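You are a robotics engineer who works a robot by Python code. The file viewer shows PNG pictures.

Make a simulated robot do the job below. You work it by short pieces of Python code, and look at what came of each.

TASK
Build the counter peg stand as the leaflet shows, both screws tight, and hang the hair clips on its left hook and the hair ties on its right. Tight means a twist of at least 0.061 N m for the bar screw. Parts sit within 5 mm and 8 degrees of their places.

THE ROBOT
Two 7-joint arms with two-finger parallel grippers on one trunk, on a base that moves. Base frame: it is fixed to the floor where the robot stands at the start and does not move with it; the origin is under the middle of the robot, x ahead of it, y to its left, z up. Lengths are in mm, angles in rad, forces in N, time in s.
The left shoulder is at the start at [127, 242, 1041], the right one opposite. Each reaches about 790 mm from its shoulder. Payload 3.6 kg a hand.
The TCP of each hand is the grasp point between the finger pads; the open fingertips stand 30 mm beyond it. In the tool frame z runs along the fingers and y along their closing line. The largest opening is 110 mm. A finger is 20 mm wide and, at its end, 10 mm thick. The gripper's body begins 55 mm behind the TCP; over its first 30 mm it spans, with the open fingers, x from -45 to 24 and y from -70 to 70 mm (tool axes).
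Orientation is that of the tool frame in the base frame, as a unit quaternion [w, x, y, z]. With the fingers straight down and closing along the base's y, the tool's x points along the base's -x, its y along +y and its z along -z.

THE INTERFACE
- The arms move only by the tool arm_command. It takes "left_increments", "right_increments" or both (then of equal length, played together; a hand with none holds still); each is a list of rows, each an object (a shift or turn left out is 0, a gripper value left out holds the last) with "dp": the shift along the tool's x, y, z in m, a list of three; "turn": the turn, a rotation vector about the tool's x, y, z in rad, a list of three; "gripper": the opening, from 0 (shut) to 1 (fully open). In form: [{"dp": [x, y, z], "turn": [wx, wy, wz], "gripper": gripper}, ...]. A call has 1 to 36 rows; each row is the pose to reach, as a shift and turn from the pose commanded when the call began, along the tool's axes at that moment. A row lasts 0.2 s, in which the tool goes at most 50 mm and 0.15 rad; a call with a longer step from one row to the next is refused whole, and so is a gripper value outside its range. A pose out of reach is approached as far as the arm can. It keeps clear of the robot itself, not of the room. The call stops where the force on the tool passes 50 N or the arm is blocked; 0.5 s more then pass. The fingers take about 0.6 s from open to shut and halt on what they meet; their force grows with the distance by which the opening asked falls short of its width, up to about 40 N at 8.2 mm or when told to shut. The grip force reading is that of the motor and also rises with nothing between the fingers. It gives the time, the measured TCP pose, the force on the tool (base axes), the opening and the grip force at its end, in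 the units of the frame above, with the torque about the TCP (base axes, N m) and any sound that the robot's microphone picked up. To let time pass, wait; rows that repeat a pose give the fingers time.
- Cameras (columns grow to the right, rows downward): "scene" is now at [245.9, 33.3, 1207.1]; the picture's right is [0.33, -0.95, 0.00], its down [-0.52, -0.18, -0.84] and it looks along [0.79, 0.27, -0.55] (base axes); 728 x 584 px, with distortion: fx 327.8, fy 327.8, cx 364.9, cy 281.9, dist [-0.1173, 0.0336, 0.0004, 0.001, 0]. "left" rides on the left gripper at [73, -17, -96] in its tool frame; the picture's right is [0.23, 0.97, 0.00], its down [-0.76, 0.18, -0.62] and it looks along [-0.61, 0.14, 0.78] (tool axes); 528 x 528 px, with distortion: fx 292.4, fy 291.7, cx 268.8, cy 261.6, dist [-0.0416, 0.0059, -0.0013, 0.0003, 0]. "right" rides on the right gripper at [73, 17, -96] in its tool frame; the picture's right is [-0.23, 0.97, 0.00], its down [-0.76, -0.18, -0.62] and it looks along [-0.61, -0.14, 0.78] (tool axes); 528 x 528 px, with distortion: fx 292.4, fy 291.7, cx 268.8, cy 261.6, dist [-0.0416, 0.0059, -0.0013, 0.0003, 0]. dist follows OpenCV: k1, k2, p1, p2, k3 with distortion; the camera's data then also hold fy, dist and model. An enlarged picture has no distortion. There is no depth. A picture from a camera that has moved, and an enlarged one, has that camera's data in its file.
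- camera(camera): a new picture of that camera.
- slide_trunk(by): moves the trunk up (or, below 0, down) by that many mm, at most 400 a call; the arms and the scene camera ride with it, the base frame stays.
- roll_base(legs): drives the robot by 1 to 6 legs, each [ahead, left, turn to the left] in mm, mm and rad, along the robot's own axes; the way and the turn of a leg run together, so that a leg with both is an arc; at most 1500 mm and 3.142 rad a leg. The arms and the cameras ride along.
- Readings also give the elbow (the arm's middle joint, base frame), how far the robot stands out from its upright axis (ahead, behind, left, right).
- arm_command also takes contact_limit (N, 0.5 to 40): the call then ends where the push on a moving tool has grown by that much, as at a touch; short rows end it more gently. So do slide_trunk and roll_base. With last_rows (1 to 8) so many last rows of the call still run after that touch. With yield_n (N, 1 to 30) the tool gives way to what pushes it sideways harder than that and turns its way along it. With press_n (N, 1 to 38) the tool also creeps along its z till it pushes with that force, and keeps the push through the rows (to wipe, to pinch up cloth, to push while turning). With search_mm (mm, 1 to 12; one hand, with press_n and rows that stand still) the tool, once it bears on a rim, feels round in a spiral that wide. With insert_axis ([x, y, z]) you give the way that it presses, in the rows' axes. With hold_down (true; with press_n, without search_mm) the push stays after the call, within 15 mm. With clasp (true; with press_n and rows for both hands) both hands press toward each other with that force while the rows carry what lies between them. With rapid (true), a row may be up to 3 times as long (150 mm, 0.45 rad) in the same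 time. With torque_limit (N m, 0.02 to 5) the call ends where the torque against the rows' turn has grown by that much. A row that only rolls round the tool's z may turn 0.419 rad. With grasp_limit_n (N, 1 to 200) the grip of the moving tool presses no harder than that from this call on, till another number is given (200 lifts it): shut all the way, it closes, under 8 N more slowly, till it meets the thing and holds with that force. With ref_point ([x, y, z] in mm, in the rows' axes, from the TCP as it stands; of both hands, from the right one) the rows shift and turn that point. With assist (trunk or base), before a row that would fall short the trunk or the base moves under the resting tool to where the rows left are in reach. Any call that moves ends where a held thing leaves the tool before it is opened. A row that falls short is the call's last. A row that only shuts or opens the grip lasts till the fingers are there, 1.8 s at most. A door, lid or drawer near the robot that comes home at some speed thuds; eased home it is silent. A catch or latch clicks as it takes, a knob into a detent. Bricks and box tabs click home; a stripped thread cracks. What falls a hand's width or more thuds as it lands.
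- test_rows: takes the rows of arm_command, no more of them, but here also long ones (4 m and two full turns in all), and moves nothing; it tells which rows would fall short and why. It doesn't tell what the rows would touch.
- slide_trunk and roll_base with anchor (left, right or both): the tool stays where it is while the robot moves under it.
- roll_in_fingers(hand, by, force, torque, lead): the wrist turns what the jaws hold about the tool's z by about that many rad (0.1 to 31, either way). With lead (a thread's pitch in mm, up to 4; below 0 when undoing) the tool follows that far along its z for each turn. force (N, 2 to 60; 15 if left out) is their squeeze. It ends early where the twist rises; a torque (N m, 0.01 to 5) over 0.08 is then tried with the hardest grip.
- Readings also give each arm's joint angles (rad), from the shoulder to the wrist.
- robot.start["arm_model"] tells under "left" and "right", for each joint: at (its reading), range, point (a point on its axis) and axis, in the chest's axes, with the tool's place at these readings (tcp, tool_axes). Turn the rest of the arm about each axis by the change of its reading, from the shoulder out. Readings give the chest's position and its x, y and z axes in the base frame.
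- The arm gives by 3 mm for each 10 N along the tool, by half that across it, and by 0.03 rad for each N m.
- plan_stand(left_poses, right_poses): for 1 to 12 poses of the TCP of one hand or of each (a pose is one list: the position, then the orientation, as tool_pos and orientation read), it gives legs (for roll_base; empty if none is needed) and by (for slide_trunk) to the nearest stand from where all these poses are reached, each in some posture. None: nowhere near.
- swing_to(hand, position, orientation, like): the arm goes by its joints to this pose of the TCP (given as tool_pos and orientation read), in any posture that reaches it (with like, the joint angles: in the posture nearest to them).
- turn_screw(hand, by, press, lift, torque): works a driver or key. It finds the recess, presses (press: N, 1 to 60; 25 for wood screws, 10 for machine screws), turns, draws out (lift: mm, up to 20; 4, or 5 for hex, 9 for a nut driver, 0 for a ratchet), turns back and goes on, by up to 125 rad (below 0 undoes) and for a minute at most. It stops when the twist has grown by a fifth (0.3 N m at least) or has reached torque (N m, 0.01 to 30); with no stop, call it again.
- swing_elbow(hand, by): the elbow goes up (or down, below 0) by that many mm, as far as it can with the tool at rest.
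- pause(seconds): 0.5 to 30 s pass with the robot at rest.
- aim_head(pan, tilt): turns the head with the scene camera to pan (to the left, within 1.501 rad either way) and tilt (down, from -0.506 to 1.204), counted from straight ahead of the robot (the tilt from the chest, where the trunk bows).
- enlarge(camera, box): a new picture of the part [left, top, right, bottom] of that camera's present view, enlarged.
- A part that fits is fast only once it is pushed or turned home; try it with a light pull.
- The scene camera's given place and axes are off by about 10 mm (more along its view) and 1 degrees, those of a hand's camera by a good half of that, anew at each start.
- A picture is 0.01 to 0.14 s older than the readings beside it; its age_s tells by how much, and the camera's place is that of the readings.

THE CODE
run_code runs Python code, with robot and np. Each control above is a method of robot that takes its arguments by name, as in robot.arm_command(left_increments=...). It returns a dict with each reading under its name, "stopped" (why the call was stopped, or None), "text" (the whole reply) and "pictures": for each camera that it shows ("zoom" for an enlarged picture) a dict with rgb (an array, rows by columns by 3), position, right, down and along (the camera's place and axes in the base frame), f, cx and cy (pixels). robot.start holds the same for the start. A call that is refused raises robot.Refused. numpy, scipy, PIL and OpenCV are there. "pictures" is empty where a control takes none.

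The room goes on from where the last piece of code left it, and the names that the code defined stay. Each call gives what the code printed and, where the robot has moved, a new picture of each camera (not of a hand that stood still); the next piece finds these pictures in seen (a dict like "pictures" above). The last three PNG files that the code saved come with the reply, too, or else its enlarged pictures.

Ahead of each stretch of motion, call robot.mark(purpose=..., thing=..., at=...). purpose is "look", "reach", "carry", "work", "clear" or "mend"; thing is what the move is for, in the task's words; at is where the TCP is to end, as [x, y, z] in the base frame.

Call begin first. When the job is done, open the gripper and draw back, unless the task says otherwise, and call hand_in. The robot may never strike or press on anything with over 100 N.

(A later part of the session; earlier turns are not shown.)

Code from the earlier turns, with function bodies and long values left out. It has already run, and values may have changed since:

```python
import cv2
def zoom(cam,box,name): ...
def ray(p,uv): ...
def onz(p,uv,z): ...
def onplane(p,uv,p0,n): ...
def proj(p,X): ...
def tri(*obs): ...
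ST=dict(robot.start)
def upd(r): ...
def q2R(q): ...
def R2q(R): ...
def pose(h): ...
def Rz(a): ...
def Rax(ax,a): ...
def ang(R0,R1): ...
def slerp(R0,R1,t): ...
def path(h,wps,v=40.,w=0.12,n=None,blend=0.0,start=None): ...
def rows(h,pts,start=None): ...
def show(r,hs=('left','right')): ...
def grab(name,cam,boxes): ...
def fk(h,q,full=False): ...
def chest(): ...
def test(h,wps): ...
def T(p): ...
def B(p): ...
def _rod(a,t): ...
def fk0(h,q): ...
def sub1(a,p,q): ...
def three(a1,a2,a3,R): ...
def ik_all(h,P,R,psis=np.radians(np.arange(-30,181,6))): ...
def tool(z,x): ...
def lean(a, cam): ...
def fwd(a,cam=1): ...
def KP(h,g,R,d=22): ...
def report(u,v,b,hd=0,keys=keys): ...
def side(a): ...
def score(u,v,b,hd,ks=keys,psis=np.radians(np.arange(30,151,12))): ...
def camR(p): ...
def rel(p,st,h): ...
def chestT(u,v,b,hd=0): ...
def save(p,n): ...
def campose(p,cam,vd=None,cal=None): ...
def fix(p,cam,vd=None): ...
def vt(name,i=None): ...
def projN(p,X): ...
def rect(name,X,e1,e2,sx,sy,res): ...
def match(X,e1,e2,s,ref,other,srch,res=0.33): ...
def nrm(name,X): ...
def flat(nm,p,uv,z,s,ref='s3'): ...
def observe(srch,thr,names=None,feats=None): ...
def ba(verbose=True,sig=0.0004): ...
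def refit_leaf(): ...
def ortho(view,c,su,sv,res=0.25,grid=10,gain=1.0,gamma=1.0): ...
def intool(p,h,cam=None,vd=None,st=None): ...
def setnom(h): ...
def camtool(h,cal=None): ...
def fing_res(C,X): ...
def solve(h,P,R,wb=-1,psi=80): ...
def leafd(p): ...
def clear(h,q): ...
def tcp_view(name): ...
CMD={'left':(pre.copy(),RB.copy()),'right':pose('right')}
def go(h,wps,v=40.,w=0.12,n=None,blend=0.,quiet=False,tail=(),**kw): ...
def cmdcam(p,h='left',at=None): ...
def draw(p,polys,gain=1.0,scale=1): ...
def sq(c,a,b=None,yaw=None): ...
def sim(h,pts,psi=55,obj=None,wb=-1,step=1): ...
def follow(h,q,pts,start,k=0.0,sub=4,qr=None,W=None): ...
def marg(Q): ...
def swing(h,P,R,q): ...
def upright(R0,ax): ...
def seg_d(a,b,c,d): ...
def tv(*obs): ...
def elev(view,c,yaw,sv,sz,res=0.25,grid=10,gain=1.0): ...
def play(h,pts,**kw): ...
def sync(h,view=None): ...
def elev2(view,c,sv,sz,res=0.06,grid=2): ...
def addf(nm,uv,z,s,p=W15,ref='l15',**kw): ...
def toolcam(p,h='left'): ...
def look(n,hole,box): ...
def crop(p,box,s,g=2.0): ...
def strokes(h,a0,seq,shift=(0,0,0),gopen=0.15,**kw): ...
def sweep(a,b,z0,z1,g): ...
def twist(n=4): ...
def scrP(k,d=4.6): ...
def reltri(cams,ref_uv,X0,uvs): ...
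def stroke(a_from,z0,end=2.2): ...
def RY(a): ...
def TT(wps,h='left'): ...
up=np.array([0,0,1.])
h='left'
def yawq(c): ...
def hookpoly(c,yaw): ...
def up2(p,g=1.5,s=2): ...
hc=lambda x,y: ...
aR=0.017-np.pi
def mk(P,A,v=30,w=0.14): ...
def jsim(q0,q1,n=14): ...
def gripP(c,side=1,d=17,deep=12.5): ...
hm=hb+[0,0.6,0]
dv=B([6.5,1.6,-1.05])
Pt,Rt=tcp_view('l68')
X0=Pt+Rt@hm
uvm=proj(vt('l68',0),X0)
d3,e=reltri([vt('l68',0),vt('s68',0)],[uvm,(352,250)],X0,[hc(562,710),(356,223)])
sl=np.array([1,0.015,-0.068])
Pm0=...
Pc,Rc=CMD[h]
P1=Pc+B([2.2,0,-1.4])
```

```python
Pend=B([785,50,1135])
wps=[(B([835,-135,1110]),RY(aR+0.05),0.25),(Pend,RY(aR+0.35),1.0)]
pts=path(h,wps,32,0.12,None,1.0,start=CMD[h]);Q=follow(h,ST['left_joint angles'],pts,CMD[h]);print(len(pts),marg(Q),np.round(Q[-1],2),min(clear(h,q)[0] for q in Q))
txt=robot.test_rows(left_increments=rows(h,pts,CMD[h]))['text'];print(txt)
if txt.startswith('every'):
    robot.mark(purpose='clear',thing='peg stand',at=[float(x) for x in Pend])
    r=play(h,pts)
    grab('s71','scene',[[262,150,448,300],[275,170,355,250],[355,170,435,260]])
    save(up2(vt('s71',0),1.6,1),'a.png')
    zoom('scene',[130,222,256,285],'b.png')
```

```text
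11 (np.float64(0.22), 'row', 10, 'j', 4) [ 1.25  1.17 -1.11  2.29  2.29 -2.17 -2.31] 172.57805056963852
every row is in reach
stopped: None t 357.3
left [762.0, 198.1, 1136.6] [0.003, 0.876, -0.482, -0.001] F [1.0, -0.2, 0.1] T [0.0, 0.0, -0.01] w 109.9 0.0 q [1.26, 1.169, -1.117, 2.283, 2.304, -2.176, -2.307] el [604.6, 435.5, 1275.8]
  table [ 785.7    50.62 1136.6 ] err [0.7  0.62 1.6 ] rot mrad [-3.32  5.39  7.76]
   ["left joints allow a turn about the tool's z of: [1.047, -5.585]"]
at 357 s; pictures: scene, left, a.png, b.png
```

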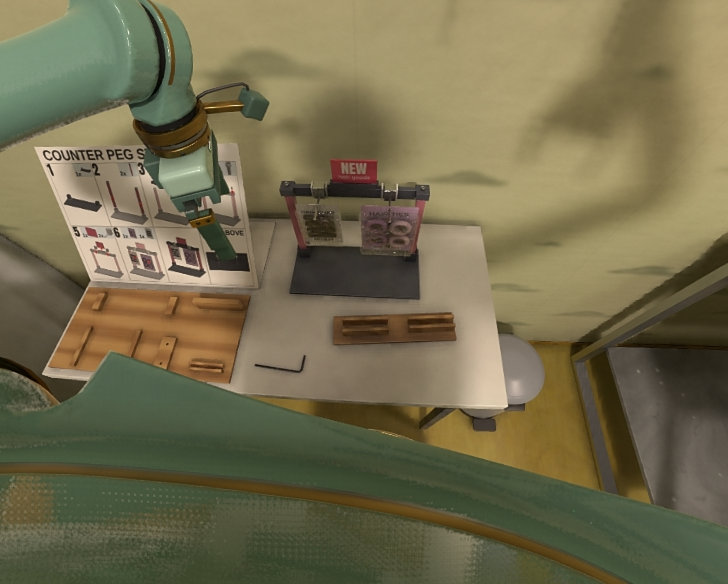

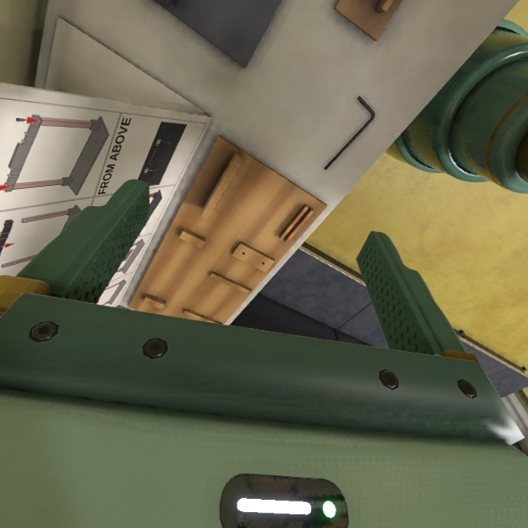

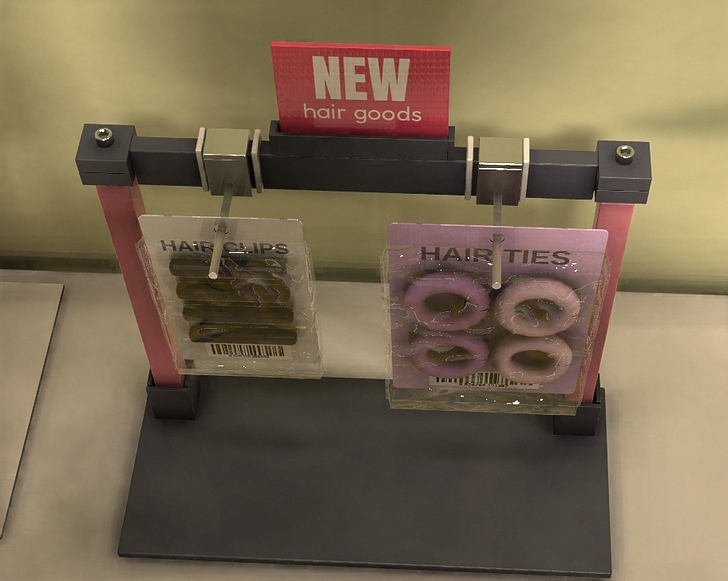

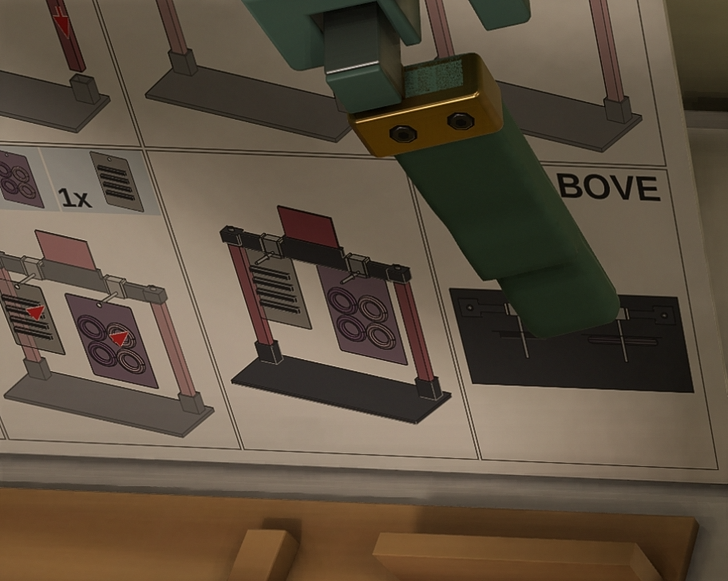

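```python
grab('s72','scene',[[268,172,318,212],[398,172,448,212]])
a=up2(vt('s72',0),1.8,1);b=up2(vt('s72',1),1.8,1);save(np.hstack([a,b]),'a.png')
t=vt('s71',0)
print('clips top',[np.round(T(onz(t,uv,1026.5)),1) for uv in[(137,214),(303,221)]],'ties top',[np.round(T(onz(t,uv,1026.5)),1) for uv in[(386,222),(610,230)]])
print('screws',[np.round(T(onz(t,uv,1042)),1) for uv in[(103,133),(625,151)]])
print('plate front',[np.round(T(onz(t,uv,824)),1) for uv in[(117,552),(611,572)]])
print('sockets front',[np.round(T(onz(t,uv,824)),1) for uv in[(153,417),(193,419),(554,433),(595,434)]])
save(elev('s71',[900,-112,950],0.017,150,150,res=0.4,gain=1.6),'b.png')
save(robot.start['pictures']['scene'],'c.png')
```

```text
clips top [array([ 898.9,  -13. , 1026.5]), array([ 899.4,  -88.6, 1026.5])] ties top [array([ 901.2, -126. , 1026.5]), array([ 902.7, -226.3, 1026.5])]
screws [array([ 932.8,    5.8, 1042. ]), array([ 936.1, -231.4, 1042. ])]
plate front [array([832.2,  26.1, 824. ]), array([ 838. , -253.5,  824. ])]
sockets front [array([925.9,  21.8, 824. ]), array([926. ,  -2.7, 824. ]), array([ 930. , -220.8,  824. ]), array([ 930.9, -245.3,  824. ])]
at 357 s; pictures: a.png, b.png, c.png
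```

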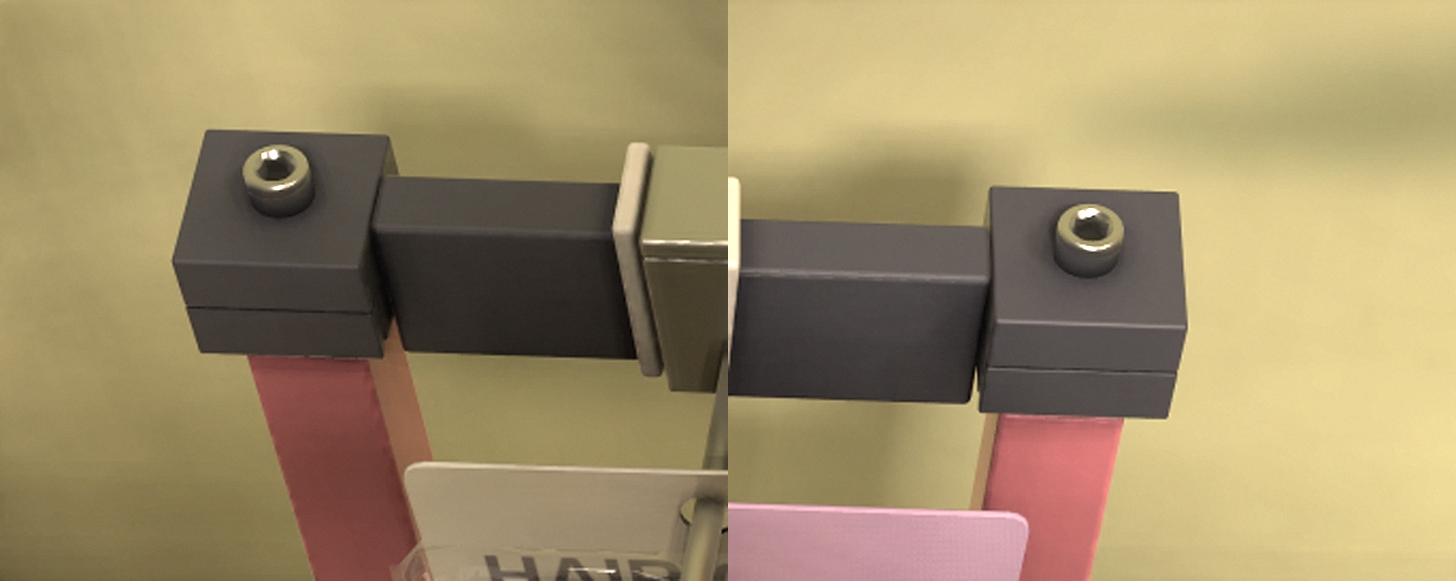

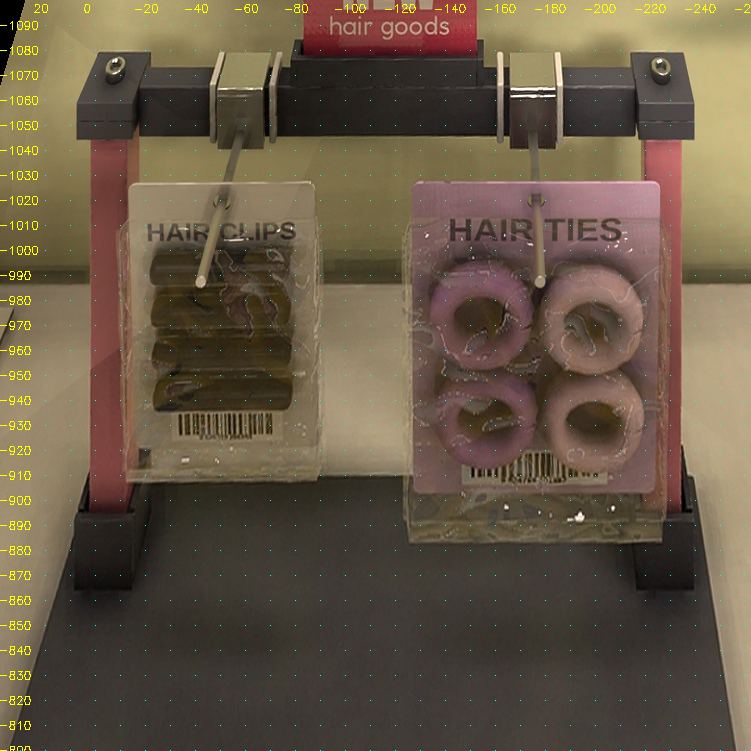

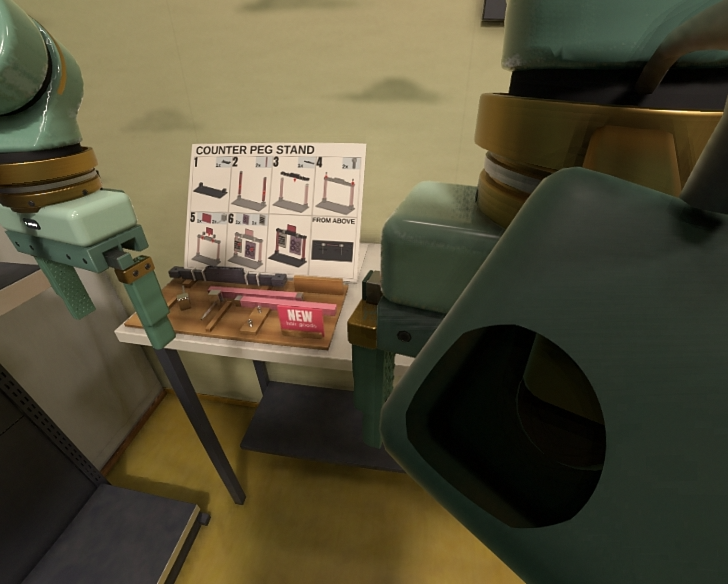

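```python
print('before',np.round(T(onz(vt('s58',1),(70,208),1039.5)),1),np.round(T(onz(vt('s58',0),(608,249),1039.5)),1))
print('now   ',np.round(T(onz(vt('s72',0),(276,168),1039.5)),1),np.round(T(onz(vt('s72',1),(1090-728,226),1039.5)),1))
print({k:ST[k] for k in('left_gripper_width','right_gripper_width','left_wrist_force','right_wrist_force')})
```

```text
before [ 936.4    6.6 1039.5] [ 939.1 -231.8 1039.5]
now    [ 934.7    6.5 1039.5] [ 938.7 -231.9 1039.5]
{'left_gripper_width': 109.9, 'right_gripper_width': 109.9, 'left_wrist_force': [1.0, -0.2, 0.1], 'right_wrist_force': [0.4, 0.3, 0.6]}
at 357 s; pictures: none, as the robot has not moved
```

```python
r=robot.pause(seconds=2);print(r['stopped'],[l for l in r['text'].split('\n') if 'sound' in l.lower()])
grab('s73','scene',[[262,150,448,300]])
a=vt('s71',0)['rgb'].astype(float);b=vt('s73',0)['rgb'].astype(float)
print(np.abs(cv2.GaussianBlur(a,(5,5),0)-cv2.GaussianBlur(b,(5,5),0)).max(axis=2).max(),np.abs(a-b).mean())
save(up2(vt('s73',0),1.6,1),'a.png')
```

```text
None []
25.7890625 1.116559645174103
at 359 s; pictures: scene, a.png
```

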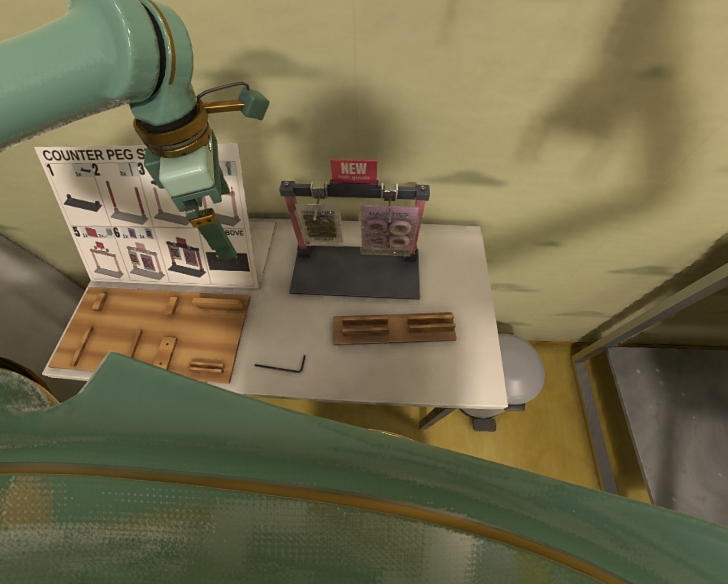

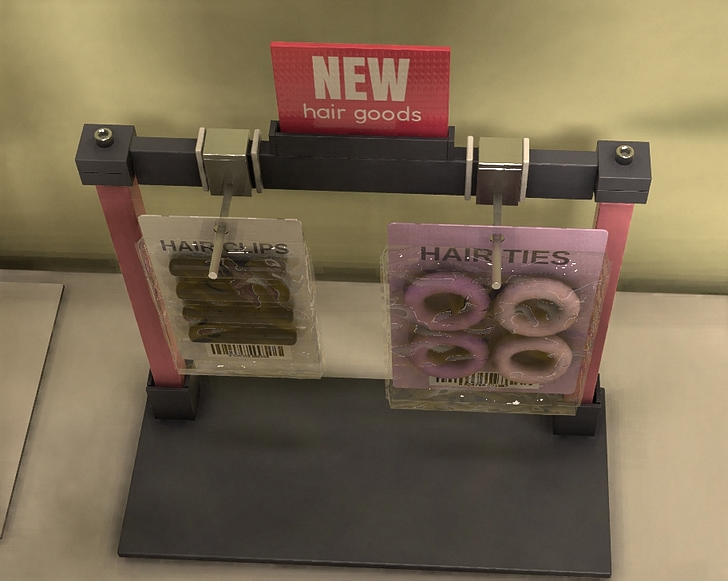

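Request:
hand_in()

```text
Handed in.
```

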